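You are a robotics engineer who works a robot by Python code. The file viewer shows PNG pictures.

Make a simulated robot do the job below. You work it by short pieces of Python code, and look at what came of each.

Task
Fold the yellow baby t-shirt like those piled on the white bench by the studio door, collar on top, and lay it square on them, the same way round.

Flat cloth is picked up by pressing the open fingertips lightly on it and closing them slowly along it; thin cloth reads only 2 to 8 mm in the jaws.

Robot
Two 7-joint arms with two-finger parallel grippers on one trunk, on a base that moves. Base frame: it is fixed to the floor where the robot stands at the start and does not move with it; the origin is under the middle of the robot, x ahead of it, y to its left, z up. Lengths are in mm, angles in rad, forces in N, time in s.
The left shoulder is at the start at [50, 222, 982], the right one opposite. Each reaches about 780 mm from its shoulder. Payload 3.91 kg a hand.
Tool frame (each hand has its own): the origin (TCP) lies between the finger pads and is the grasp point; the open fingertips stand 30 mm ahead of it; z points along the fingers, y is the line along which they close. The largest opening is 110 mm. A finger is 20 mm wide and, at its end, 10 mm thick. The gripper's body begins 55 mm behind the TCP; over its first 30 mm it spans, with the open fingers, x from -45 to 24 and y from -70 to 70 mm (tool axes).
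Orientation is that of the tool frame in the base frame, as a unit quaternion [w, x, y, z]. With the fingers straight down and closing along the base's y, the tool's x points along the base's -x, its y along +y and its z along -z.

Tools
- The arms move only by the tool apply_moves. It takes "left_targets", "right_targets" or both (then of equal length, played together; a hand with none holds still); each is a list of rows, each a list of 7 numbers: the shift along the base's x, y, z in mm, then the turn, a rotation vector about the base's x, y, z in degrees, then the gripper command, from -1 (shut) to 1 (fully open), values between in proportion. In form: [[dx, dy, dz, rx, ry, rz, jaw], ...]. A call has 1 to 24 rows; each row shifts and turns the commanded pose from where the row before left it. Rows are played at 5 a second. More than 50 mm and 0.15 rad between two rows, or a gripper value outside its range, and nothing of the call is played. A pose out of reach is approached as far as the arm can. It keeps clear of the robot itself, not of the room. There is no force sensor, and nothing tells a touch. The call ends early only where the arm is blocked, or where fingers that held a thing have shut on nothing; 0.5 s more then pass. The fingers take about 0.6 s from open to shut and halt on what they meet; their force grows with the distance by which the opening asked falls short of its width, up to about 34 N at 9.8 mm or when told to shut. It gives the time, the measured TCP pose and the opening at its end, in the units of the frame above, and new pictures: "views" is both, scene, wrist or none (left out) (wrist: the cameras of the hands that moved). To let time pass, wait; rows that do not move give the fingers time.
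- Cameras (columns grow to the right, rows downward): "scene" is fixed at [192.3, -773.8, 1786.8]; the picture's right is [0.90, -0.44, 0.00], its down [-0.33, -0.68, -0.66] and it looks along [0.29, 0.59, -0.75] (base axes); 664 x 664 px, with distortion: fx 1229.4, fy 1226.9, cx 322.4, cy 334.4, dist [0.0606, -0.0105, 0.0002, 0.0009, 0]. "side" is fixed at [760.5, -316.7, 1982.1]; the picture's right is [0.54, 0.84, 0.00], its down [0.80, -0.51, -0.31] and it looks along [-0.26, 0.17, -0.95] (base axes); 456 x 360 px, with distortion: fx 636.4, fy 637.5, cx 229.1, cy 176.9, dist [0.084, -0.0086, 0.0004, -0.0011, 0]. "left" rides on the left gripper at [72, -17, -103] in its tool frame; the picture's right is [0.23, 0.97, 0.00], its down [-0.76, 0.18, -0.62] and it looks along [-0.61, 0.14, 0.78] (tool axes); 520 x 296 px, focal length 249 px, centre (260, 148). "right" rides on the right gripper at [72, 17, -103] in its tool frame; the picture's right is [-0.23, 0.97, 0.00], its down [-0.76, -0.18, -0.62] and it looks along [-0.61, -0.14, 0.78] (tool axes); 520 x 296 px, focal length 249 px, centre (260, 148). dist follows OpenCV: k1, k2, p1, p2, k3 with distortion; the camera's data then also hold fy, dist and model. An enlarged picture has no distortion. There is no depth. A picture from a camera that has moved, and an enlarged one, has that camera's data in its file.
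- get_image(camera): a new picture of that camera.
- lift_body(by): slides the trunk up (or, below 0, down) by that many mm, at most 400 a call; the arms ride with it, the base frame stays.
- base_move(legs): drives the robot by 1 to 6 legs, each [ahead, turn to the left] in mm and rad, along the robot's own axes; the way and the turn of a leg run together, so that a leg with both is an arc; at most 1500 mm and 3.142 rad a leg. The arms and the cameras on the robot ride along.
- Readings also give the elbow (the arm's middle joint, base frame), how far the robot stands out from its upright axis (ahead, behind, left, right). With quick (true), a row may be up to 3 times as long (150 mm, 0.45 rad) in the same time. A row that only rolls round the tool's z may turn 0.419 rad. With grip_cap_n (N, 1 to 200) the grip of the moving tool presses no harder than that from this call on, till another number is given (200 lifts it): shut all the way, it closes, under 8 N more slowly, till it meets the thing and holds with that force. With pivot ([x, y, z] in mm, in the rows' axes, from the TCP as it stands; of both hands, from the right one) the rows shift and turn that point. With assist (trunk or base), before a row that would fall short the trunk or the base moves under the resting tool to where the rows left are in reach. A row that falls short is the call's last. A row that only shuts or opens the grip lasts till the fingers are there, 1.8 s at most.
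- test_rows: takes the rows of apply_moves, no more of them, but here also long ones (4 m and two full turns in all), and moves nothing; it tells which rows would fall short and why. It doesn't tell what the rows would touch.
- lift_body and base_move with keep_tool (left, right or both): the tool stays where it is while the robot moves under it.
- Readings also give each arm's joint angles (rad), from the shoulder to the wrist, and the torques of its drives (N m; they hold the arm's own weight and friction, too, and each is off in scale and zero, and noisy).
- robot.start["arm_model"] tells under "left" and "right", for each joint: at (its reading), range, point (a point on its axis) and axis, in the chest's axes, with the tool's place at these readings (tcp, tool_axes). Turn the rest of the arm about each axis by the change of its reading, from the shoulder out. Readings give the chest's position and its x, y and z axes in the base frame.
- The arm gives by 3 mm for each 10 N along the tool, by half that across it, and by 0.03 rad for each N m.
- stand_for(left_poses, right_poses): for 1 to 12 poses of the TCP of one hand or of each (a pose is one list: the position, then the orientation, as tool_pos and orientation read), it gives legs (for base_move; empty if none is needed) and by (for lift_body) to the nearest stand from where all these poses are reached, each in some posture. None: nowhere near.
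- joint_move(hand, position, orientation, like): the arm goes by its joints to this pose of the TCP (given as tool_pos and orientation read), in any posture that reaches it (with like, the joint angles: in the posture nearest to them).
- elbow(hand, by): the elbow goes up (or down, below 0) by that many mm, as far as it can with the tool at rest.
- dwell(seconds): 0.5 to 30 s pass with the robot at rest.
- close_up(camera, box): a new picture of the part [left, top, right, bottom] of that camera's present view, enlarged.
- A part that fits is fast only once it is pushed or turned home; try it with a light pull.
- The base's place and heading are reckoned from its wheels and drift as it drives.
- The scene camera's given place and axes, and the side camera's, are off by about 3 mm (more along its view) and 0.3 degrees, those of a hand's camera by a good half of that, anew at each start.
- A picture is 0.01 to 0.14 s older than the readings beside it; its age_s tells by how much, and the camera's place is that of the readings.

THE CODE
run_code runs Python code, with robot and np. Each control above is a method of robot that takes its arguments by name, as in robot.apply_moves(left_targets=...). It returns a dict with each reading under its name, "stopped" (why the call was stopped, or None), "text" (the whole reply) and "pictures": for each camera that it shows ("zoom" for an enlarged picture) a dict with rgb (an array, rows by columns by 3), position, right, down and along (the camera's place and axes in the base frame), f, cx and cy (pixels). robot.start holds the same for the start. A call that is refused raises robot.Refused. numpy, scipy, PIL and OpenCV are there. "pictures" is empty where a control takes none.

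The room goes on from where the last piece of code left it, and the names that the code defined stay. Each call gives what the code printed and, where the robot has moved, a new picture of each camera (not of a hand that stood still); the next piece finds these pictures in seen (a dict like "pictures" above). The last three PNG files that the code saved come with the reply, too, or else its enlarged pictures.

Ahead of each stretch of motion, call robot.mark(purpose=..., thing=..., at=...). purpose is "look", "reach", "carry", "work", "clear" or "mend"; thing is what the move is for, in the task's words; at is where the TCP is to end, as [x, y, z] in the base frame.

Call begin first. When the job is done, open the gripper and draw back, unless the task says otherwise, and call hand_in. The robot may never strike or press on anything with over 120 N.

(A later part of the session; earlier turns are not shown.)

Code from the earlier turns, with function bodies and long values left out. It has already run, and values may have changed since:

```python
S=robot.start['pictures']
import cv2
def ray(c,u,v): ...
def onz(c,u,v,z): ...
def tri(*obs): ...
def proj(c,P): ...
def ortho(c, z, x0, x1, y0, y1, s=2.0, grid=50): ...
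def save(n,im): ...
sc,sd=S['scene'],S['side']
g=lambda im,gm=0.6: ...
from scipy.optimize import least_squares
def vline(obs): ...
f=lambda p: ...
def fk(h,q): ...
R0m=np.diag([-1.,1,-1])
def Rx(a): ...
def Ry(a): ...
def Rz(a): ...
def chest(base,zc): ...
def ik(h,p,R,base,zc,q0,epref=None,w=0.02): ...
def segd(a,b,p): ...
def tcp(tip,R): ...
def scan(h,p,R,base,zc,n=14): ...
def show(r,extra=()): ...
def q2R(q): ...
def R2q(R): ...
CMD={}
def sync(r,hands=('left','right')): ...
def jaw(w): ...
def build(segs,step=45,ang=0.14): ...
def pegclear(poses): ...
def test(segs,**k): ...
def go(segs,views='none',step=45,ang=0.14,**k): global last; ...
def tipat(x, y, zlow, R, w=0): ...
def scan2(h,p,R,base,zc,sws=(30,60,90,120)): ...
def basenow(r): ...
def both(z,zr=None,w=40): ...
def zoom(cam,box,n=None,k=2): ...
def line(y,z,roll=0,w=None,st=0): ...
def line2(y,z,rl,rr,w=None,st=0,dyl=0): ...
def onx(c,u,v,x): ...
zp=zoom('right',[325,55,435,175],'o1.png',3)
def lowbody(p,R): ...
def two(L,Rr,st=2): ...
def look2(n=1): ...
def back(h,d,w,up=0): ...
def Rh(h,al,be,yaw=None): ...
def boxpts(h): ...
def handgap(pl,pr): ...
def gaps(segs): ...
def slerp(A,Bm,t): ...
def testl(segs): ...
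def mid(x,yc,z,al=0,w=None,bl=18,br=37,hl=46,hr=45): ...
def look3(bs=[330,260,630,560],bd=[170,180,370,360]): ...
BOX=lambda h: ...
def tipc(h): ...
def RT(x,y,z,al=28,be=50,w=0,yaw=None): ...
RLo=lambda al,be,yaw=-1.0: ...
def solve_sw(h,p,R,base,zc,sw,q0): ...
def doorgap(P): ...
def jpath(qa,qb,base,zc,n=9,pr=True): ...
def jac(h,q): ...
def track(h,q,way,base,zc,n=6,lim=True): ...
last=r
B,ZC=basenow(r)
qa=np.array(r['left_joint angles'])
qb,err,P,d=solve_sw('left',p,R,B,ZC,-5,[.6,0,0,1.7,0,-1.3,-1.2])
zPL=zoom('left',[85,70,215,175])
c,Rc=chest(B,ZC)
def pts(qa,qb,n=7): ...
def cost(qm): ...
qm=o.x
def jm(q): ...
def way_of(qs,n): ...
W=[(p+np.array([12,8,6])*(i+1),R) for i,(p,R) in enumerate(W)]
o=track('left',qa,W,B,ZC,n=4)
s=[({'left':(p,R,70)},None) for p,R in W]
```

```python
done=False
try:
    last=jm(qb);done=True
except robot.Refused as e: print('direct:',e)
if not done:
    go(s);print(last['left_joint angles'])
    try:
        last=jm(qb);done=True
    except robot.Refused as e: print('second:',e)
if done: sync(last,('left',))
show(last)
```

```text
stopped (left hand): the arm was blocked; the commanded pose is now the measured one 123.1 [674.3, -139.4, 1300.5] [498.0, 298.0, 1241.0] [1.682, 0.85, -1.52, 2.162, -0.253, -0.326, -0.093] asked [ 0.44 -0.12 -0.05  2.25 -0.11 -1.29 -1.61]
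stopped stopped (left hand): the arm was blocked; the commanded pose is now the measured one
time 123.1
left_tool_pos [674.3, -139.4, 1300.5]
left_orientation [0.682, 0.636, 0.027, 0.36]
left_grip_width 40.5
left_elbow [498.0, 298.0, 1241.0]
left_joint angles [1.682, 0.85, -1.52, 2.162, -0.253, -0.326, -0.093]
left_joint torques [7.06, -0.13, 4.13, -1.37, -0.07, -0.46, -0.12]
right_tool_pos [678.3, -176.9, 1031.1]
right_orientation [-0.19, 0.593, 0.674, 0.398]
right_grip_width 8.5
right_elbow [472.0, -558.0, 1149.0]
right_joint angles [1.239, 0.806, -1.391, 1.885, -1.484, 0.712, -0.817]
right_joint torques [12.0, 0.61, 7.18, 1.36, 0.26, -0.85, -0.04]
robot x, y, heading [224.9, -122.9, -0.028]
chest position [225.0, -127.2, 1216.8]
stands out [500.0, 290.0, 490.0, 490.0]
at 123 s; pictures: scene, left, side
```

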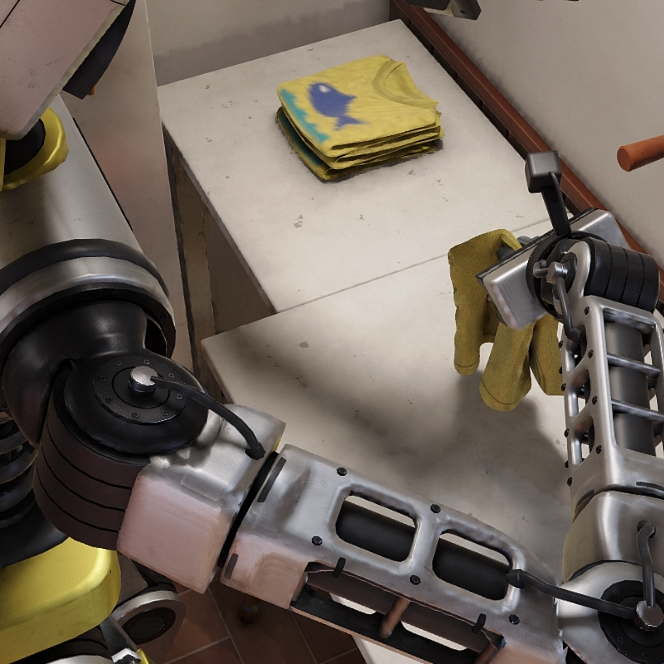

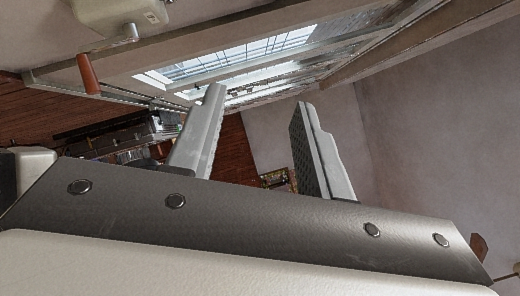

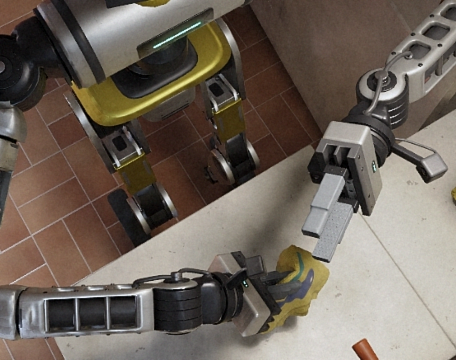

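```python
print(last['text'][:900])
s0=S['scene']['rgb'].astype(float);s1_=seen['scene']['rgb'].astype(float)
for v in (20,60,100,140):
    f=lambda im:(np.argmax(np.abs(np.diff(im[v-4:v+5,140:175].mean((0,2)))))+140);print(v,f(s0),f(s1_))
save('o1.png',cv2.resize(np.hstack([S['side']['rgb'][0:220,250:456],seen['side']['rgb'][0:220,250:456]]),None,fx=3,fy=3,interpolation=cv2.INTER_CUBIC))
qa=np.array(last['left_joint angles']);B,ZC=basenow(last);c,Rc=chest(B,ZC)
pl,Rl,_=CMD['left'];print(Rl.round(2),(pl-190*Rl[:,2]).round())
q1_=np.array([1.55,.55,-1.45,1.85,-.15,-.55,-.15]);q2_=np.array([1.45,.5,-1.45,1.85,0,-.95,-.2])
W=way_of([qa,q1_,q2_],3);o=track('left',qa,W,B,ZC,n=4)
for (p,R),(q,P,e) in zip(W,o): print(p.round(),R[:,2].round(2),R[:,0].round(2),q.round(2),P[3].round(),doorgap(P),handgap((p,R),CMD['right'][:2]),pegclear([(p,R)]))
```

```text
time: 123.1
left_tool_pos: [674.3, -139.4, 1300.5]
left_orientation: [0.682, 0.636, 0.027, 0.36]
left_grip_width: 40.5
left_joint angles: [1.682, 0.85, -1.52, 2.162, -0.253, -0.326, -0.093]
left_joint torques: [7.06, -0.13, 4.13, -1.37, -0.07, -0.46, -0.12]
left_elbow: [498.0, 298.0, 1241.0]
right_tool_pos: [678.3, -176.9, 1031.1]
right_orientation: [-0.19, 0.593, 0.674, 0.398]
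right_grip_width: 8.5
right_joint angles: [1.239, 0.806, -1.391, 1.885, -1.484, 0.712, -0.817]
right_joint torques: [12.0, 0.61, 7.18, 1.36, 0.26, -0.85, -0.04]
right_elbow: [472.0, -558.0, 1149.0]
trunk travel left (down, up): [-459.0, 24.0]
robot x, y, heading: [224.9, -122.9, -0.028]
stands out: [500.0, 290.0, 490.0, 490.0]
chest position: [225.0, -127.2, 1216.8]
chest axes: [[0.9995, -0.0303, 0.0005], [0.0303, 0.9995, 0.0002], [-0.0005, -0.0002, 1.0]]
stopped (left hand): the arm was blocked; the commanded pos
20 147 147
60 153 153
100 158 157
140 163 163
[[ 0.74 -0.46  0.49]
 [ 0.53 -0.07 -0.85]
 [ 0.42  0.89  0.19]] [ 580.   22. 1264.]
[ 709. -153. 1297.] [ 0.56 -0.8   0.2 ] [0.72 0.6  0.36] [ 1.66  0.75 -1.52  2.06 -0.24 -0.4  -0.08] [ 518.  275. 1238.] (77, 82) 82 188
[ 741. -166. 1291.] [ 0.63 -0.75  0.2 ] [0.69 0.66 0.29] [ 1.63  0.65 -1.52  1.95 -0.23 -0.48 -0.06] [ 535.  251. 1234.] (103, 104) 74 167
[ 771. -181. 1280.] [ 0.7  -0.69  0.18] [0.65 0.72 0.23] [ 1.61  0.55 -1.53  1.85 -0.2  -0.56 -0.04] [ 549.  225. 1229.] (127, 131) 63 146
[ 785. -170. 1259.] [ 0.79 -0.6   0.13] [0.58 0.8  0.16] [ 1.6   0.54 -1.55  1.85 -0.14 -0.69 -0.05] [ 551.  221. 1226.] (131, 135) 54 126
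[ 797. -158. 1234.] [ 0.86 -0.51  0.06] [0.5  0.86 0.11] [ 1.59  0.52 -1.58  1.85 -0.07 -0.82 -0.05] [ 553.  216. 1222.] (135, 140) 50 107
[ 804. -145. 1207.] [ 0.91 -0.41 -0.02] [0.41 0.91 0.08] [ 1.58  0.51 -1.6   1.85  0.   -0.95 -0.06] [ 555.  212. 1218.] (139, 145) 48 91
at 123 s; pictures: o1.png
```

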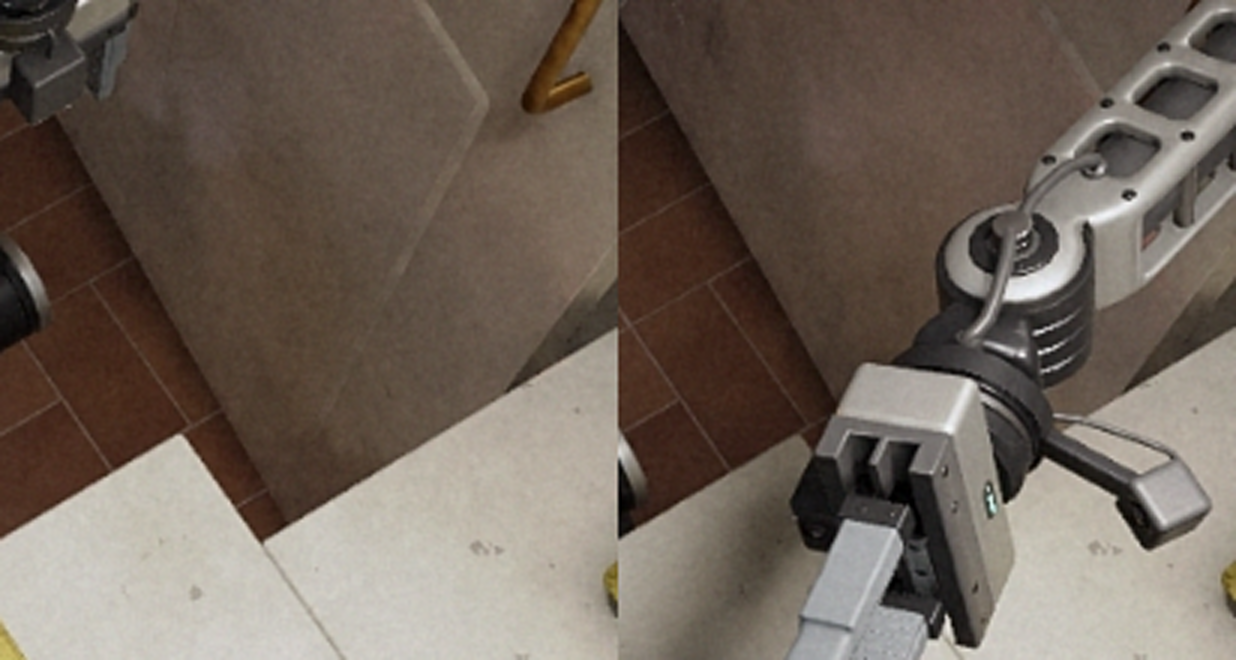

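```python
R1=W[2][1];p1=np.array([612,15,1268])+190*R1[:,2]
o=track('left',qa,[(p1,R1)],B,ZC);print(p1.round(),o[-1][0].round(2),o[-1][1][3].round(),doorgap(o[-1][1]),handgap((p1,R1),CMD['right'][:2]))
go([({'left':(p1,R1,40)},3)])
r=robot.elbow(hand='left',by=-130);last=r;print(r['stopped'],r['left_elbow'],r['left_joint angles'],r['left_tool_pos'])
if not r['stopped']:
    r=robot.elbow(hand='left',by=-140);last=r;print(r['stopped'],r['left_elbow'],r['left_joint angles'],r['left_tool_pos']);print(r['text'][-400:])
```

```text
[ 745. -116. 1302.] [ 1.7   0.79 -1.54  2.03 -0.12 -0.51 -0.04] [ 509.  284. 1246.] (66, 76) 112
t 126.8 stopped None
  left [746.0, -115.9, 1301.3] err [ 0.8  0.3 -0.6] rot [-0.  -0.2 -0.1] w 40.5 elbow [510.0, 284.0, 1243.0] tq [8.16, 0.37, 4.61, -0.99, -0.27, -0.26, -0.1]
None [520.0, 245.0, 1120.0] [1.126, 0.614, -0.852, 2.028, 0.421, -0.581, -0.991] [745.5, -116.3, 1301.7]
None [500.0, 94.0, 1013.0] [0.756, 0.04, -0.267, 2.028, 0.641, -0.96, -1.855] [745.7, -115.8, 1301.4]
.389, 1.885, -1.484, 0.714, -0.817]
right_joint torques: [12.3, 0.99, 7.53, 1.41, 0.32, -0.79, -0.06]
right_elbow: [472.0, -558.0, 1148.0]
trunk travel left (down, up): [-459.0, 24.0]
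robot x, y, heading: [224.7, -123.2, -0.028]
stands out: [560.0, 290.0, 290.0, 490.0]
chest position: [225.4, -127.1, 1216.6]
chest axes: [[0.9995, -0.0302, -0.0001], [0.0302, 0.9995, -0.0003], [0.0001, 0.0003, 1.0]]
at 130 s; pictures: scene, left, side
```

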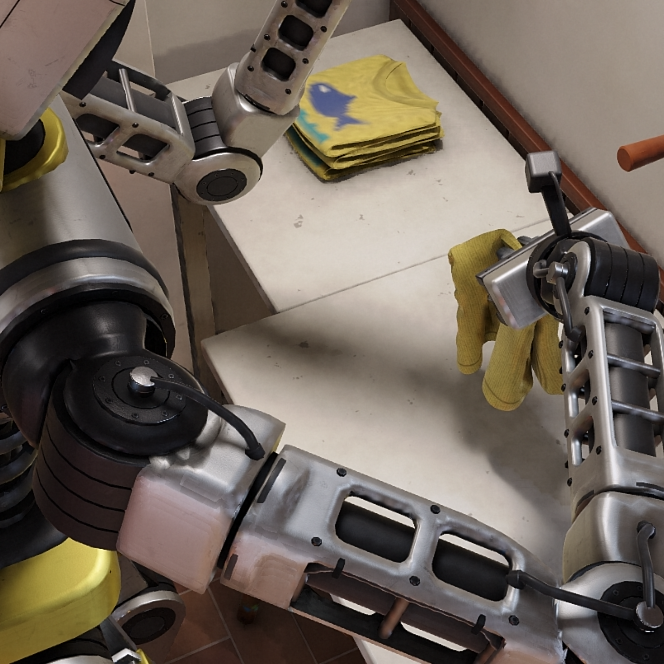

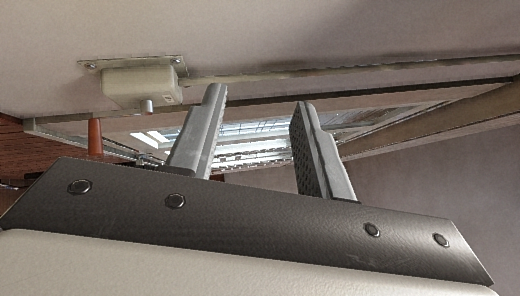

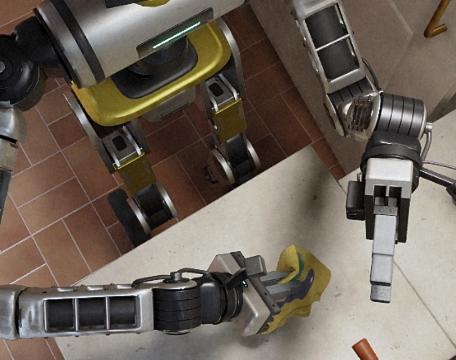

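```python
B,ZC=basenow(last);qL=np.array(last['left_joint angles']);qR=np.array(last['right_joint angles'])
def LT(x,y,z,al=30,be=4,w=0,yaw=-1.2):
    R=RLo(al,be,yaw);return (tcp((x,y,z),R),R,w)
sA=[({'left':LT(775,10,1215,85,0,60,-15),'right':RT(655,-145,1000,22)},6),({'left':LT(765,20,1120,62,0,66,-12),'right':RT(630,-135,990,25)},4)]
test(sA);gaps(sA)
oL=track('left',qL,[s['left'][:2] for s,_ in sA],B,ZC);oR=track('right',qR,[s['right'][:2] for s,_ in sA],B,ZC)
print(oL[-1][0].round(2),oL[-1][1][3].round())
B2=(303,-126,26)
def ride(p,R,b1,b2):
    c1,R1=chest(b1,0);c2,R2=chest(b2,0);return c2+R2@R1.T@(p-c1),R2@R1.T@R
print('peg in base move',[pegclear([ride(*sA[-1][0]['right'][:2],B,(285+i*3,-128,-1.7+i*4.6))]) for i in range(7)])
print('after',[ride(*sA[-1][0][h][:2],B,B2)[0].round() for h in('left','right')])
seq=[('hover',(760,130,990),30,(755,165,1040)),('grip',(760,130,990),30,(760,178,985)),('over',(815,225,1035),32,None),('hang',(838,296,1030),32,None),('mid',(770,296,945),28,None),('end',(702,296,868),22,None)]
WL=[LT(*(l if l else (r[0],r[1]+46,r[2]-3)),al)[:2] for _,r,al,l in seq];WR=[RT(*r,al)[:2] for _,r,al,l in seq]
for sw0 in (0,):
    a_=track('left',oL[-1][0],WL,B2,ZC);b_=track('right',oR[-1][0],WR,B2,ZC)
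    for s_,x,y,wl,wr in zip(seq,a_,b_,WL,WR): print(s_[0],x[0].round(2),x[1][3].round(),doorgap(x[1]),round(x[2]),'|',y[0].round(2),y[1][3].round(),round(y[2]),'gap',handgap(wl,wr),pegclear([wr]))
```

```text
rows 10 peg {'left': 152, 'right': 94}
every row is in reach
gap [123, 130, 139, 150, 162, 176, 173, 172, 170, 170]
low [1008, 1005, 1002, 998, 995, 992, 988, 985, 981, 978]
[ 0.52  0.06 -0.12  2.23  0.14 -1.64 -1.51] [447. 104. 968.]
peg in base move [92, 73, 51, 43, 43, 50, 58]
after [array([ 687.,  248., 1134.]), array([ 668.,   31., 1007.])]
hover [ 0.75 -0.07 -0.35  1.79  0.18 -1.97 -1.55] [ 456.  164. 1012.] (152, 196) 0 | [ 1.04  0.53 -1.31  1.9  -2.63  0.9   0.12] [ 713. -323. 1087.] 0 gap 12 86
grip [ 0.64 -0.03 -0.35  1.74  0.18 -1.82 -1.58] [429. 166. 989.] (149, 190) 0 | [ 1.04  0.53 -1.31  1.9  -2.63  0.9   0.12] [ 713. -323. 1087.] 0 gap 23 86
over [ 0.91  0.04 -0.21  1.38  0.29 -1.7  -1.74] [ 469.  210. 1049.] (108, 128) 0 | [ 1.24  0.24 -1.3   1.43 -2.44  0.82 -0.06] [ 719. -228. 1125.] 0 gap 21 153
hang [ 1.05  0.1  -0.16  1.06  0.34 -1.54 -1.89] [ 479.  236. 1086.] (86, 90) 0 | [ 1.3  -0.03 -1.32  0.95 -2.3   0.67 -0.25] [ 691. -151. 1143.] 0 gap 21 199
mid [ 0.75  0.18 -0.14  1.34  0.36 -1.58 -1.9 ] [ 422.  235. 1016.] (67, 71) 0 | [ 1.11 -0.04 -1.37  1.08 -2.57  0.66  0.  ] [ 672. -158. 1089.] 0 gap 21 184
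end [ 0.52  0.24 -0.12  1.47  0.37 -1.58 -1.92] [365. 229. 975.] (52, 55) 0 | [ 0.93 -0.1  -1.39  1.07 -2.74  0.62  0.15] [ 638. -157. 1043.] 0 gap 21 207
at 131 s; pictures: scene, side
```

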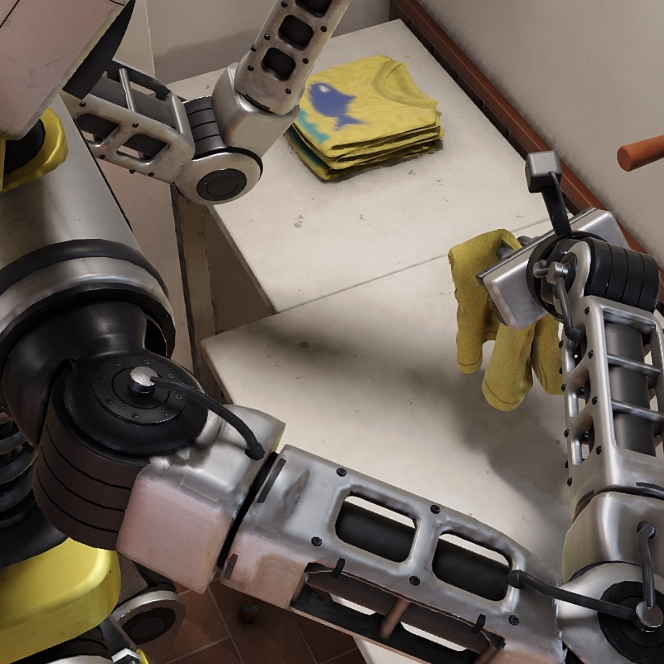

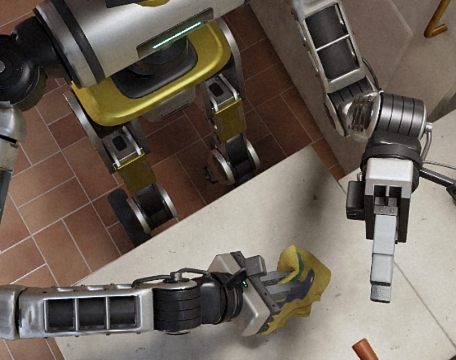

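```python
def plan(B2,bl,br,ale,sw=0):
    seq=[('grip',(780,140,990),34),('over',(815,225,1035),34),('hang',(838,298,1030),32),('mid',(770,298,945),(32+ale)/2),('end',(702,298,868),ale)]
    WL=[LT(r[0],r[1]+42,r[2]-3,al,bl)[:2] for _,r,al in seq];WR=[RT(*r,al,br)[:2] for _,r,al in seq]
    q,err,P,d=solve_sw('left',*WL[1],B2,ZC,sw,[.9,0,0,1.4,0,-1.6,-1.8])
    a_=track('left',q,WL[1:],B2,ZC,n=3);b_=track('right',[1.2,.3,-1.3,1.4,-2.4,.8,0],WR[1:],B2,ZC,n=3)
    print(B2,bl,br,ale,'L j2',[round(x[0][1],2) for x in a_],'j6',round(a_[0][0][5],2),'door',[doorgap(x[1]) for x in a_],'R j4',[round(x[0][3],2) for x in b_],'j2',round(b_[-1][0][1],2),'gap',handgap(WL[-1],WR[-1]),'low',lowbody(*WR[-1]))
for B2 in ((303,-150,26),(315,-165,28),(310,-170,32)):
    for bl,br,ale in ((4,50,15),(10,56,15),(10,56,5)):
        plan(B2,bl,br,ale)
```

```text
(303, -150, 26) 4 50 15 L j2 [np.float64(-0.05), np.float64(0.04), np.float64(0.09), np.float64(0.14)] j6 -1.69 door [(151, 153), (121, 112), (105, 95), (88, 78)] R j4 [np.float64(1.33), np.float64(0.74), np.float64(0.87), np.float64(0.86)] j2 -0.2 gap 17 low 869.1
(303, -150, 26) 10 56 15 L j2 [np.float64(-0.08), np.float64(0.01), np.float64(0.06), np.float64(0.11)] j6 -1.67 door [(163, 170), (132, 127), (117, 111), (101, 95)] R j4 [np.float64(1.35), np.float64(0.79), np.float64(0.9), np.float64(0.88)] j2 -0.16 gap 16 low 859.5
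(303, -150, 26) 10 56 5 L j2 [np.float64(-0.08), np.float64(0.01), np.float64(0.05), np.float64(0.1)] j6 -1.67 door [(163, 170), (132, 127), (119, 117), (109, 108)] R j4 [np.float64(1.35), np.float64(0.79), np.float64(0.87), np.float64(0.81)] j2 -0.17 gap 16 low 872.0
(315, -165, 28) 4 50 15 L j2 [np.float64(-0.05), np.float64(0.04), np.float64(0.09), np.float64(0.14)] j6 -1.68 door [(158, 156), (128, 117), (112, 99), (94, 81)] R j4 [np.float64(1.35), np.float64(0.76), np.float64(0.87), np.float64(0.84)] j2 -0.21 gap 17 low 869.1
(315, -165, 28) 10 56 15 L j2 [np.float64(-0.08), np.float64(0.01), np.float64(0.06), np.float64(0.11)] j6 -1.66 door [(171, 173), (139, 132), (124, 115), (107, 98)] R j4 [np.float64(1.37), np.float64(0.81), np.float64(0.91), np.float64(0.87)] j2 -0.17 gap 16 low 859.5
(315, -165, 28) 10 56 5 L j2 [np.float64(-0.08), np.float64(0.01), np.float64(0.05), np.float64(0.1)] j6 -1.66 door [(171, 173), (139, 132), (127, 121), (116, 111)] R j4 [np.float64(1.37), np.float64(0.81), np.float64(0.87), np.float64(0.81)] j2 -0.17 gap 16 low 872.0
(310, -170, 32) 4 50 15 L j2 [np.float64(-0.11), np.float64(-0.03), np.float64(0.03), np.float64(0.08)] j6 -1.61 door [(159, 157), (128, 117), (112, 99), (95, 82)] R j4 [np.float64(1.4), np.float64(0.85), np.float64(0.94), np.float64(0.91)] j2 -0.13 gap 17 low 869.1
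(310, -170, 32) 10 56 15 L j2 [np.float64(-0.14), np.float64(-0.06), np.float64(-0.0), np.float64(0.06)] j6 -1.6 door [(171, 174), (139, 132), (124, 115), (109, 99)] R j4 [np.float64(1.42), np.float64(0.89), np.float64(0.97), np.float64(0.94)] j2 -0.09 gap 16 low 859.5
(310, -170, 32) 10 56 5 L j2 [np.float64(-0.14), np.float64(-0.06), np.float64(-0.01), np.float64(0.03)] j6 -1.6 door [(171, 174), (139, 132), (128, 121), (118, 113)] R j4 [np.float64(1.42), np.float64(0.89), np.float64(0.95), np.float64(0.88)] j2 -0.09 gap 16 low 872.0
at 131 s; pictures: none, as the robot has not moved
```

```python
print('yoke end',[ (Rz(1.7)@(onz(seen['side'],118,173,z)-[225,-127,0])).round() for z in (740,780,820)])
def armcrank(P):
    rod=np.array([[x,-133,1055] for x in range(813,900,12)],float);m=1e9
    for a,b in((P[1],P[3]),(P[3],P[5])):
        for p in rod:
            t=np.clip((p-a)@(b-a)/((b-a)@(b-a)),0,1);m=min(m,np.linalg.norm(a+t*(b-a)-p))
    return round(m)
sA=[({'left':LT(775,-5,1215,85,0,60,-18),'right':RT(650,-148,1000,22,51)},6),({'left':LT(765,-25,1130,64,0,66,-20),'right':RT(615,-142,990,25,53)},4)]
oL=track('left',qL,[s['left'][:2] for s,_ in sA],B,ZC);oR=track('right',qR,[s['right'][:2] for s,_ in sA],B,ZC)
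test(sA);gaps(sA);print(oL[-1][0].round(2),oL[-1][1][3].round())
for th in (-27,-10,0,8,16,24,32):
    b=(293,-157,th);f=lambda P:np.array([ride(p,np.eye(3),B,b)[0] for p in P])
    print(th,pegclear([ride(*sA[-1][0]['right'][:2],B,b)]),pegclear([ride(*sA[-1][0]['left'][:2],B,b)]),armcrank(f(oR[-1][1])),doorgap(f(oL[-1][1])),ride(*sA[-1][0]['left'][:2],B,b)[0].round(),ride(*sA[-1][0]['right'][:2],B,b)[0].round())
```

```text
yoke end [array([  69., -156.,  740.]), array([  85., -156.,  780.]), array([ 100., -157.,  820.])]
rows 10 peg {'left': 120, 'right': 95}
every row is in reach
gap [122, 129, 138, 148, 160, 173, 169, 166, 163, 156]
low [1008, 1005, 1001, 997, 994, 990, 986, 982, 978, 973]
[ 0.54  0.04 -0.18  2.2   0.22 -1.6  -1.52] [453.  98. 972.]
-27 249 75 456 (297, 351) [ 806. -276. 1143.] [ 621. -355. 1006.]
-10 137 25 345 (267, 318) [ 818. -121. 1143.] [ 665. -250. 1006.]
0 100 85 280 (244, 281) [ 804.  -30. 1143.] [ 675. -184. 1006.]
8 76 155 231 (215, 258) [ 781.   40. 1143.] [ 676. -131. 1006.]
16 55 226 189 (188, 237) [ 749.  106. 1143.] [ 668.  -78. 1006.]
24 60 296 159 (169, 206) [ 708.  167. 1143.] [ 653.  -26. 1006.]
32 66 357 149 (141, 180) [ 659.  221. 1143.] [ 632.   23. 1006.]
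at 131 s; pictures: scene, side
```

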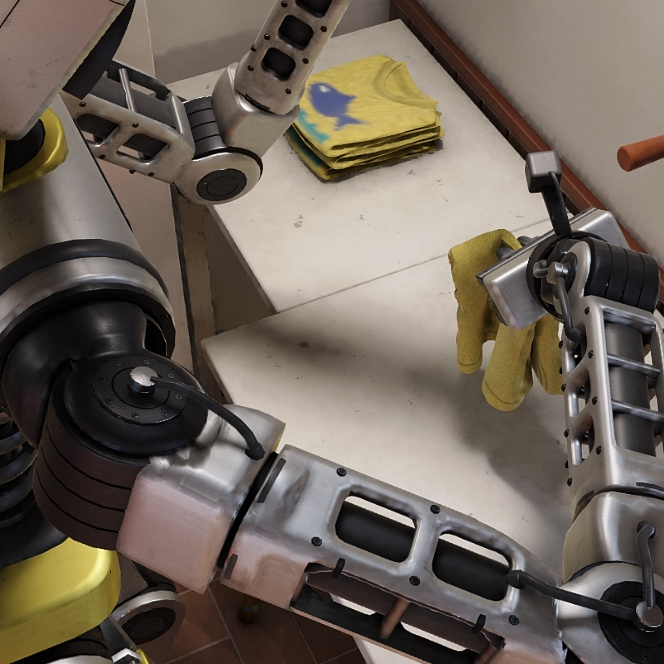

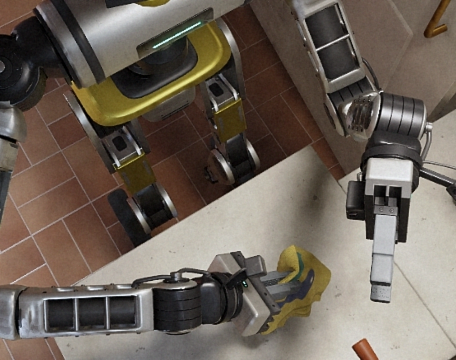

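```python
zl=zoom('side',[85,60,275,250]);save('o1.png',cv2.resize(g(zl['rgb'],.6),None,fx=2.5,fy=2.5,interpolation=cv2.INTER_CUBIC))
Lc=seen['left'] if 'left' in seen else robot.get_image(camera='left')['pictures']['left']
for nm,u,v in (('plate corner',77,62),('plate top',182,55),('body low',101,72),('body top front',183,103),('body low front',120,110),('hub',147,112),('handle root',93,118)):
    print(nm,[onx(Lc,u,v,x) for x in (900,940,985)])
print({k:v for k,v in zl.items() if k!='rgb'})
```

```text
plate corner [array([ 900., -322., 1110.]), array([ 940., -397., 1070.]), array([ 985., -483., 1025.])]
plate top [array([ 900., -321., 1241.]), array([ 940., -396., 1232.]), array([ 985., -481., 1221.])]
body low [array([ 900., -354., 1123.]), array([ 940., -437., 1086.]), array([ 985., -531., 1045.])]
body top front [array([ 900., -525., 1207.]), array([ 940., -647., 1189.]), array([ 985., -784., 1169.])]
body low front [array([ 900., -534., 1076.]), array([ 940., -658., 1028.]), array([ 985., -798.,  975.])]
hub [array([ 900., -566., 1120.]), array([ 940., -697., 1083.]), array([ 985., -845., 1041.])]
handle root [array([ 900., -573., 1003.]), array([ 940., -707.,  939.]), array([ 985., -856.,  867.])]
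{'position': array([ 760.5, -316.6, 1982.1]), 'right': array([0.5406, 0.8413, 0.    ]), 'down': array([ 0.7999, -0.514 , -0.3099]), 'along': array([-0.2607,  0.1675, -0.9508]), 'f': 1209.7, 'cx': 320.5, 'cy': 221.2, 'age_s': 0.032}
at 131 s; pictures: o1.png
```

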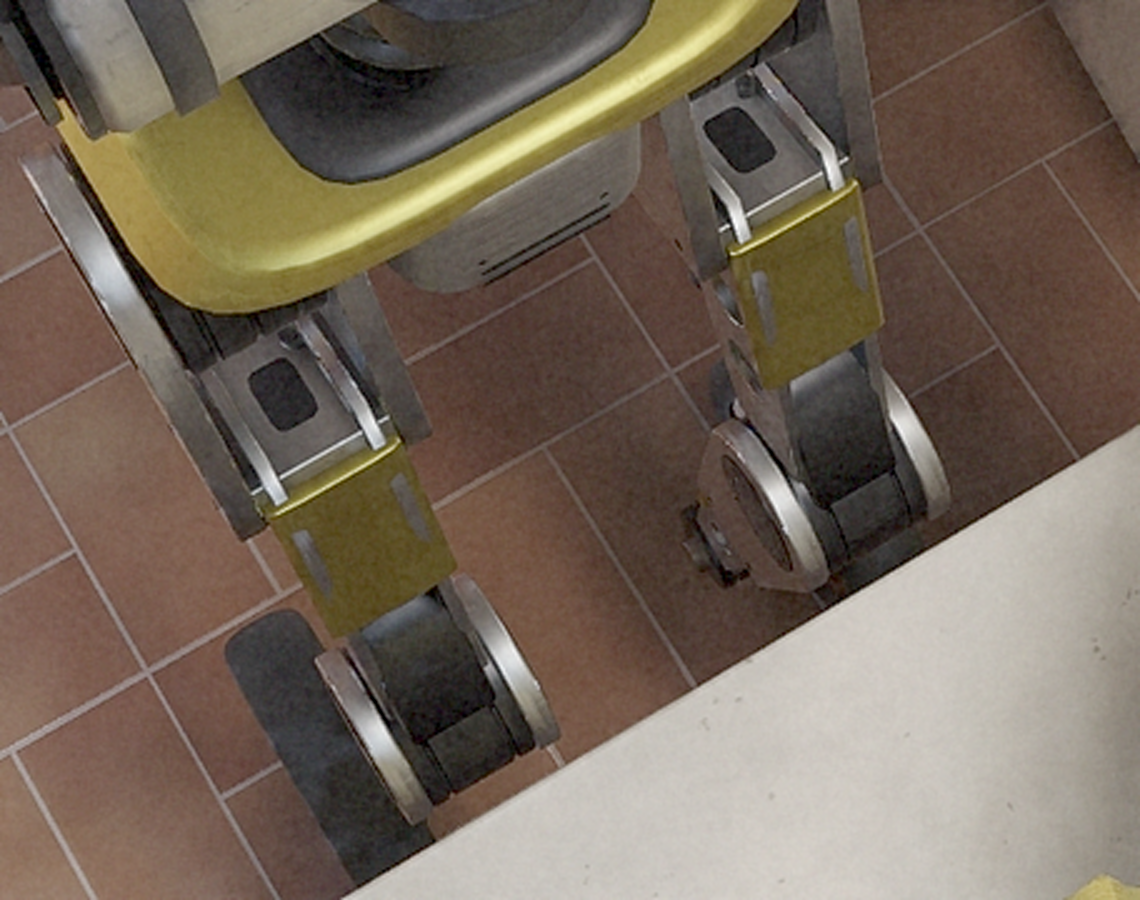

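```python
def rel(p): return Rz(1.73)@(p-np.array([225.4,-127.1,0]))
def pair(a,b,sep):
    # two mirror points of the legs: find the height at which they are sep apart
    f=lambda z:np.linalg.norm(onz(zl,a[0]/2.5,a[1]/2.5,z[0])-onz(zl,b[0]/2.5,b[1]/2.5,z[0]))-sep
    z=least_squares(f,[700]).x[0];return rel(onz(zl,a[0]/2.5,a[1]/2.5,z)).round(),rel(onz(zl,b[0]/2.5,b[1]/2.5,z)).round()
print('yoke end',pair((880,182),(238,540),316))
print('plate top',pair((857,180),(266,517),288))
print('plate low',pair((884,323),(335,637),288))
print('hip block',[rel(onz(zl,215/2.5,313/2.5,z)).round() for z in(850,900,950)],'box',[rel(onz(zl,430/2.5,292/2.5,z)).round() for z in(750,800,850)])
```

```text
yoke end (array([ 77., 145., 780.]), array([  79., -171.,  780.]))
plate top (array([ 79., 132., 801.]), array([  84., -156.,  801.]))
plate low (array([104., 133., 692.]), array([ 107., -155.,  692.]))
hip block [array([  15., -134.,  850.]), array([  38., -136.,  900.]), array([  61., -137.,  950.])] box [array([  8., -44., 750.]), array([ 30., -50., 800.]), array([ 52., -55., 850.])]
at 131 s; pictures: none, as the robot has not moved
```

```python
robot.mark(purpose='carry',thing='folded t-shirt to the pile',at=[690,275,885])
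r=robot.lift_body(by=-45);last=r;sync(r);B,ZC=basenow(r);print(B,ZC,tipc('right').round())
qL=np.array(r['left_joint angles']);qR=np.array(r['right_joint angles'])
sA=[({'left':LT(765,10,1215,88,0,60,-16),'right':RT(655,-148,975,22,52)},6),({'left':LT(748,15,1150,72,0,66,-16),'right':RT(630,-142,985,25,54)},3)]
oL=track('left',qL,[s['left'][:2] for s,_ in sA],B,ZC);oR=track('right',qR,[s['right'][:2] for s,_ in sA],B,ZC)
print(oL[-1][0].round(2),oL[-1][1][3].round());gaps(sA)
ok=True
for b in ((243,-131,-26),(280,-149,-26),(280,-149,-14),(280,-149,-5),(280,-149,8),(280,-149,18),(280,-149,29)):
    f=lambda P:np.array([ride(p,np.eye(3),B,b)[0] for p in P])
    v=(pegclear([ride(*sA[-1][0]['right'][:2],B,b)]),pegclear([ride(*sA[-1][0]['left'][:2],B,b)]));ok&=min(v)>40
    print(b,v,armcrank(f(oR[-1][1])),doorgap(f(oL[-1][1])),ride(*sA[-1][0]['left'][:2],B,b)[0].round(),ride(*sA[-1][0]['right'][:2],B,b)[0].round())
rows,_,_=build(sA);t=robot.test_rows(left_targets=rows['left'],right_targets=rows['right'])['text'];print(t)
if ok and t.startswith('every'):
    go(sA);print(last['left_joint angles'])
    r=robot.base_move(legs=[[18,-0.42],[41,0],[0,0.955]]);last=r;show(r);sync(r)
```

```text
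(225.1, -127.2, -1.7363987929219948) 1171.9 [ 685. -155.  969.]
[ 0.62  0.07 -0.09  2.32  0.24 -1.66 -1.51] [471. 107. 941.]
gap [125, 136, 148, 161, 174, 189, 186, 185, 185]
low [965, 965, 964, 964, 964, 964, 965, 966, 967]
(243, -131, -26) (251, 85) 461 (275, 341) [ 756. -198. 1159.] [ 589. -330. 1001.]
(280, -149, -26) (241, 72) 448 (287, 345) [ 793. -216. 1159.] [ 626. -348. 1001.]
(280, -149, -14) (157, 45) 366 (267, 319) [ 796. -108. 1159.] [ 660. -271. 1001.]
(280, -149, -5) (110, 96) 305 (246, 284) [ 783.  -27. 1159.] [ 674. -210. 1001.]
(280, -149, 8) (70, 207) 221 (196, 238) [ 743.   83. 1159.] [ 678. -120. 1001.]
(280, -149, 18) (51, 295) 170 (161, 208) [ 696.  160. 1159.] [ 667.  -52. 1001.]
(280, -149, 29) (58, 382) 145 (128, 187) [ 629.  233. 1159.] [ 641.   20. 1001.]
every row is in reach
t 135.0 stopped None
  left [720.8, 22.7, 1159.0] err [ 0.2 -0.2 -0.3] rot [ 0.2 -0.1  0.2] w 64.5 elbow [471.0, 107.0, 941.0] tq [6.83, 0.31, 0.51, 1.61, 0.03, 0.91, -0.1]
  right [622.5, -165.7, 1001.3] err [0.5 0.4 0.3] rot [-0.   0.1  0. ] w 8.5 elbow [448.0, -579.0, 1103.0] tq [10.55, 0.11, 6.68, 1.3, 0.14, -0.97, -0.03]
[0.618, 0.07, -0.089, 2.325, 0.236, -1.662, -1.513]
stopped None
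time 142.0
left_tool_pos [633.8, 228.8, 1159.6]
left_orientation [0.358, 0.498, 0.64, 0.464]
left_grip_width 64.5
left_elbow [376.0, 177.0, 943.0]
left_joint angles [0.625, 0.073, -0.091, 2.32, 0.234, -1.669, -1.508]
left_joint torques [6.77, -0.02, 0.05, 1.83, -0.08, 0.86, -0.01]
right_tool_pos [642.7, 15.4, 1000.5]
right_orientation [-0.285, 0.358, 0.799, 0.39]
right_grip_width 4.5
right_elbow [698.0, -430.0, 1103.0]
right_joint angles [1.197, 0.909, -1.405, 2.152, -1.731, 0.579, -0.639]
right_joint torques [10.67, 0.27, 6.58, 1.46, 0.09, -0.95, -0.04]
robot x, y, heading [283.2, -146.8, 0.494]
chest position [279.6, -149.6, 1172.0]
stands out [530.0, 290.0, 290.0, 510.0]
at 142 s; pictures: scene, right, left, side
```

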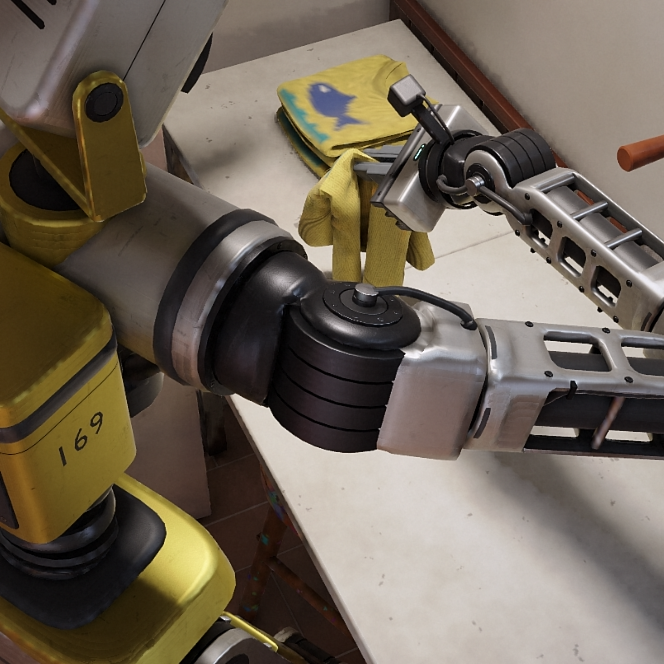

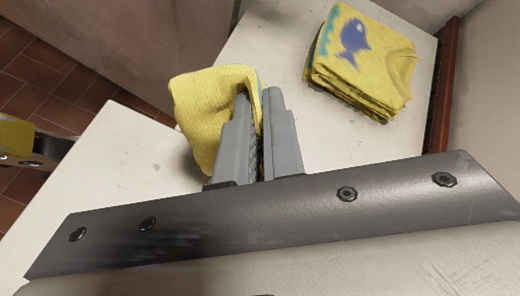

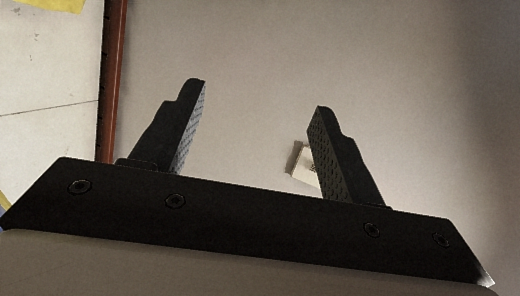

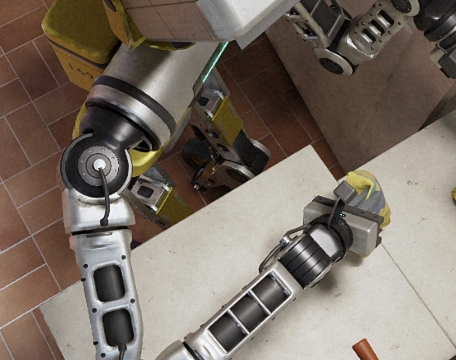

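```python
zR=zoom('right',[140,45,320,195]);save('o1.png',cv2.resize(g(zR['rgb'],1.1),None,fx=2,fy=2,interpolation=cv2.INTER_CUBIC))
z1s=zoom('scene',[285,135,445,295]);save('o2.png',cv2.resize(g(z1s['rgb'],.7),None,fx=1.5,fy=1.5,interpolation=cv2.INTER_CUBIC))
z2s=zoom('side',[315,160,410,240]);save('o3.png',cv2.resize(g(z2s['rgb'],.8),None,fx=2,fy=2,interpolation=cv2.INTER_CUBIC))
zPR=zoom('right',[290,0,450,135])
print(tipc('right'),CMD['right'][2])
```

```text
[637.41371851  40.22113032 984.50104011] 0
at 142 s; pictures: o1.png, o2.png, o3.png
```

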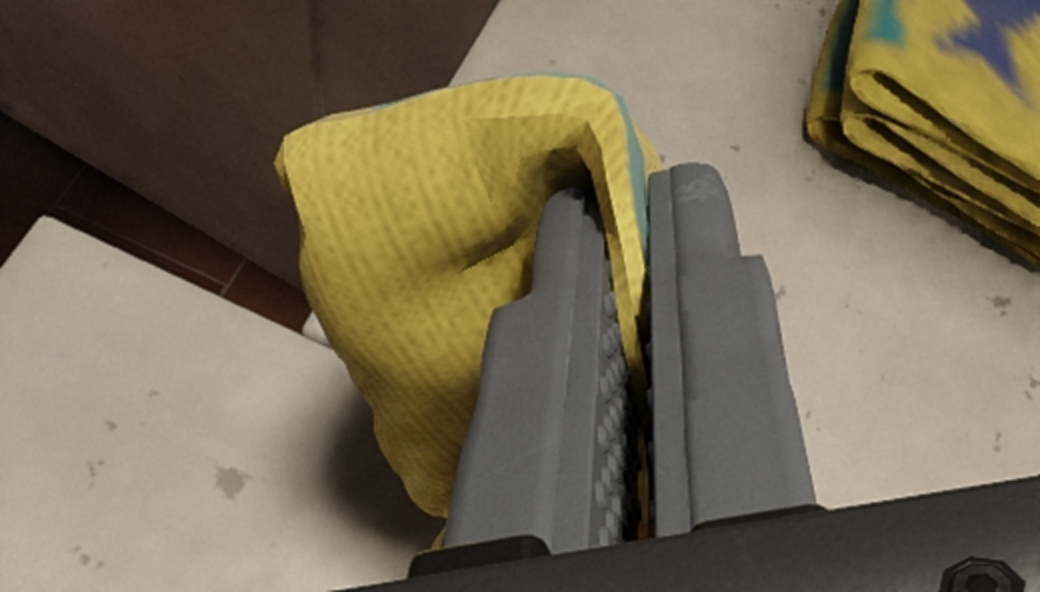

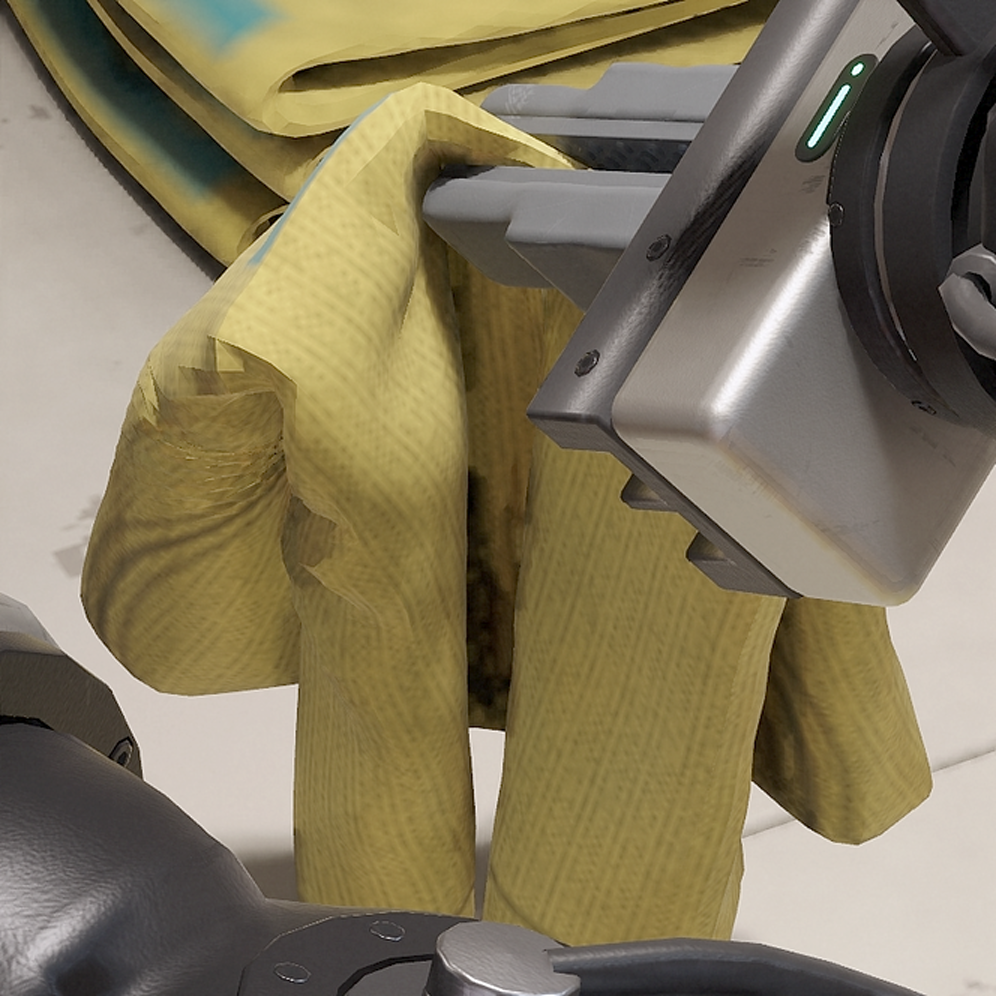

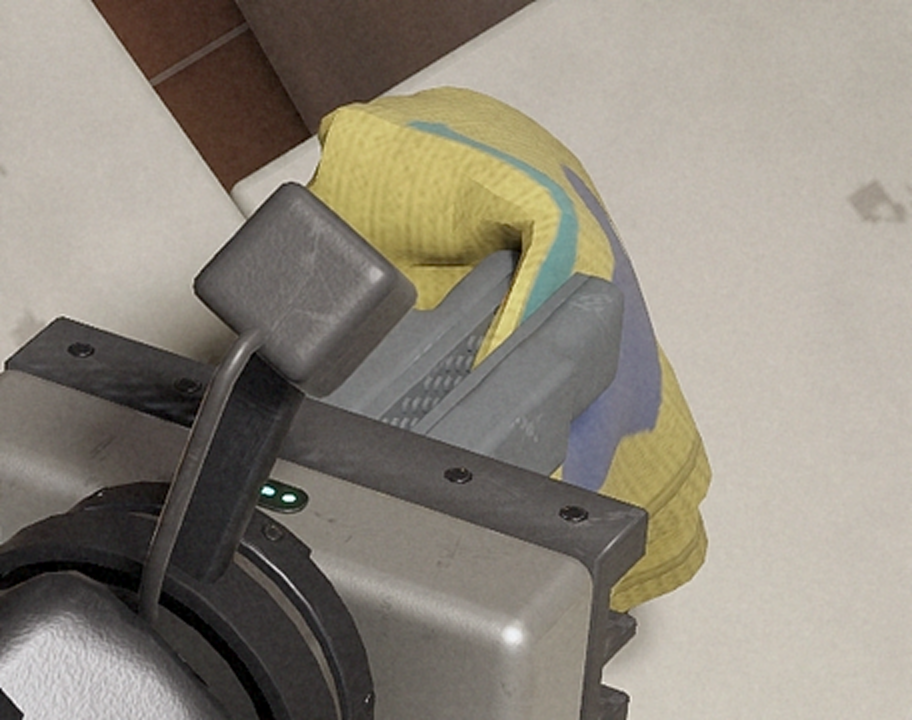

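```python
pr,RR,_=CMD['right']
E,e=tri((z2s,165,56),(z1s,215/1.5,338/1.5));K,k=tri((z2s,272,104),(z1s,425/1.5,95/1.5))
F,f=tri((z2s,254,126),(z1s,432/1.5,182/1.5))
print('end',E,e,'kink',K,k,'near fingertip corner',F,f,'told',(pr+RR@np.array([10,-7,30])).round(1))
E2,e2=tri((zR,144,70),(z1s,215/1.5,338/1.5));K2,k2=tri((zR,297,54),(z1s,425/1.5,95/1.5));print(E2,e2,K2,k2)
Rn=RT(0,0,0,25,54)[1];tp=tipc('right')
for nm,X in(('end',E),('kink',K)): print(nm,'in nominal frame from tip',(Rn@RR.T@(X-tp)).round())
save('o1.png',np.hstack([ortho(zPR,841,640,900,180,420,2.5,grid=20),ortho(zPL,841,640,900,180,420,2.5,grid=20)]))
save('o2.png',np.hstack([ortho(seen['right'],779.5,420,960,0,520,1.3,grid=50),ortho(sc,774.5,420,960,0,520,1.3,grid=50)]))
```

```text
end [585.6  30.9 976.9] [0.3, 0.3] kink [ 626.5   42.1 1003.3] [1.7, 1.7] near fingertip corner [626.9  38.1 987.8] [0.8, 0.8] told [626.   40.6 988.9]
[584.9  32.9 977.9] [2.6, 2.6] [ 625.7   41.4 1005.8] [2.8, 2.8]
end in nominal frame from tip [-49.  18.  -8.]
kink in nominal frame from tip [-9.  7. 19.]
at 142 s; pictures: o1.png, o2.png
```

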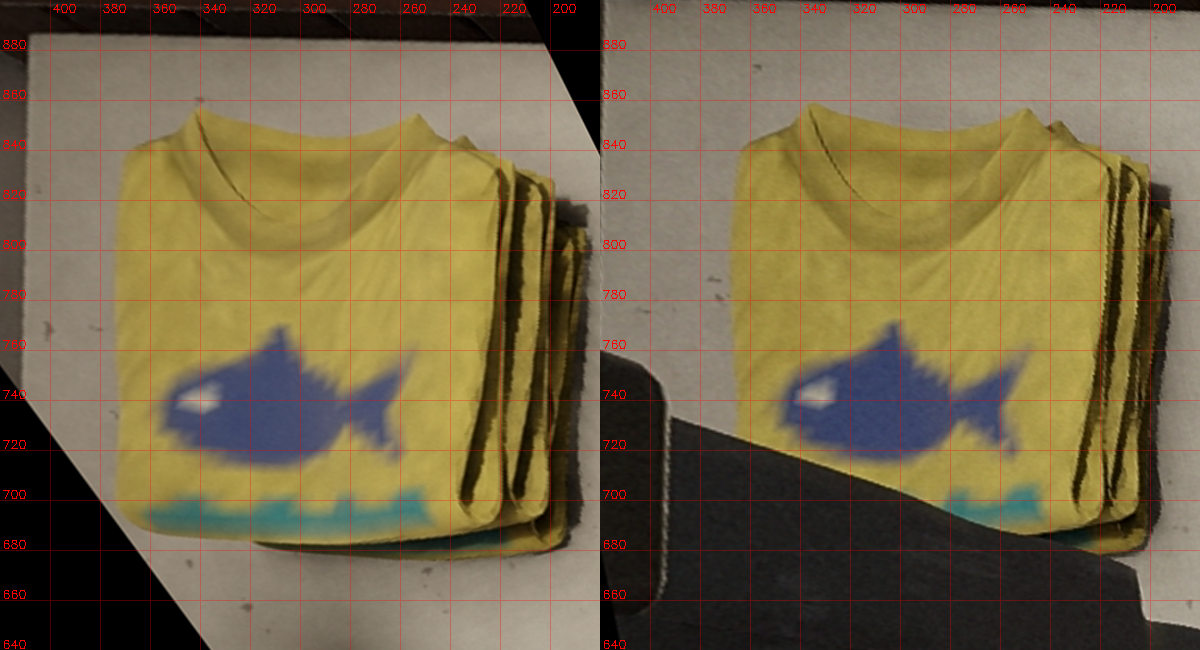

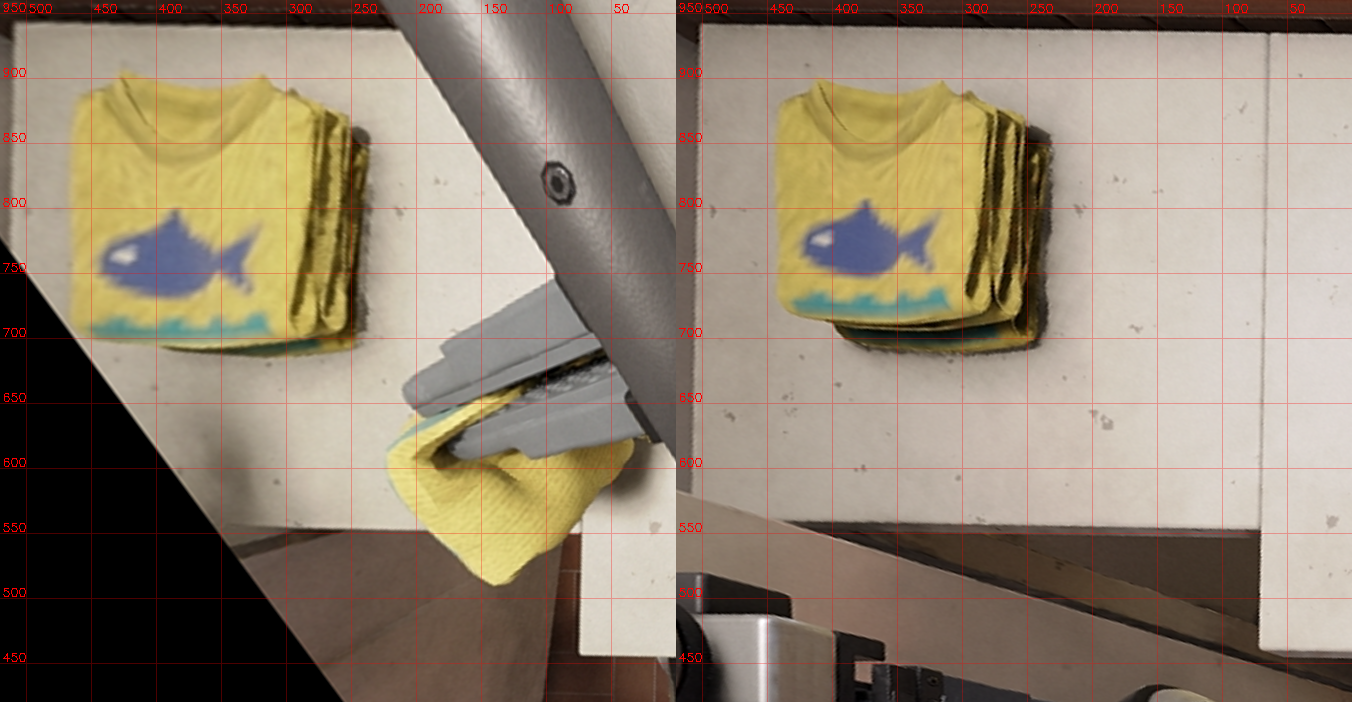

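```python
B,ZC=basenow(last);qL=np.array(last['left_joint angles']);qR=np.array(last['right_joint angles']);print(B,ZC)
def LS(tip,al,yaw,w):
    R=Rz(yaw)@Ry(-al)@R0m;return (tcp(tip,R),R,w)
for T0,alr in (((770,110,965),30),((780,130,975),35),((800,130,975),40)):
    T0=np.array(T0,float)
    Rr=RT(*T0,alr,54);Mrot=Rr[1]@RR.T
    Er,Kr=T0+Mrot@(E-tp),T0+Mrot@(K-tp);u=(Er-Kr)/np.linalg.norm(Er-Kr);yaw=np.degrees(np.arctan2(-u[1],-u[0]))
    G=LS((0,0,0),34,yaw,30);tipG=Kr+36*u+20*G[1][:,2]
    WL=[LS(tipG-70*G[1][:,2],38,yaw,34)[:2],LS(tipG,34,yaw,30)[:2],LT(T0[0],T0[1]+44,T0[2]-3,alr,8)[:2]]
    a_=track('left',qL,WL,B,ZC,n=4);b_=track('right',qR,[Rr[:2]],B,ZC)
    print(T0,'u',u.round(2),'yaw',round(yaw),'tipG-T0',(tipG-T0).round(),'R',b_[0][0].round(2),b_[0][1][3].round(),'crank',armcrank(b_[0][1]),pegclear([Rr[:2]]))
    for x,w in zip(a_,WL): print('    ',x[0].round(2),x[1][3].round(),doorgap(x[1]),'gap',handgap(w,Rr[:2]))
```

```text
(279.6, -149.6, 28.299979673850373) 1172.0
[770. 110. 965.] u [-0.77  0.22 -0.6 ] yaw -16 tipG-T0 [-27.  12. -20.] R [ 1.08  0.63 -1.28  1.85 -2.52  0.75  0.05] [ 703. -355. 1059.] crank 112 43
     [-1.15  1.01  2.57  2.18  2.86 -0.15  3.  ] [ -30.  229. 1127.] (333, 427) gap 40
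     [-1.15  1.7   1.32  2.18  2.86  0.04  3.  ] [ 128.  353. 1191.] (35, 136) gap 0
     [ 2.97  2.57 -2.57  2.14  2.86  0.21  0.41] [114. 208. 929.] (142, 227) gap 18
[780. 130. 975.] u [-0.71  0.22 -0.67] yaw -17 tipG-T0 [-27.  12. -24.] R [ 1.1   0.56 -1.28  1.79 -2.59  0.77  0.02] [ 704. -334. 1058.] crank 112 57
     [ 2.05  0.62 -2.15  1.83  1.6  -0.58  0.45] [ 345.  318. 1278.] (43, 121) gap 30
     [ 1.9   0.44 -2.16  1.62  1.62 -0.57  0.41] [ 399.  294. 1250.] (39, 115) gap 0
     [ 2.01  0.28 -2.26  1.57  1.39 -0.68 -0.59] [ 423.  257. 1283.] (62, 138) gap 18
[800. 130. 975.] u [-0.65  0.21 -0.73] yaw -18 tipG-T0 [-26.  11. -27.] R [ 1.09  0.56 -1.27  1.74 -2.64  0.73 -0.03] [ 703. -334. 1055.] crank 104 50
     [ 0.72 -0.33  0.04  1.73  0.15 -1.94 -0.61] [440.  82. 973.] (191, 175) gap 22
     [ 0.71 -0.33 -0.    1.51  0.1  -1.76 -0.61] [439.  77. 971.] (213, 210) gap 0
     [ 0.79 -0.03 -0.45  1.54  0.19 -1.55 -1.51] [422. 161. 974.] (155, 201) gap 18
at 142 s; pictures: none, as the robot has not moved
```

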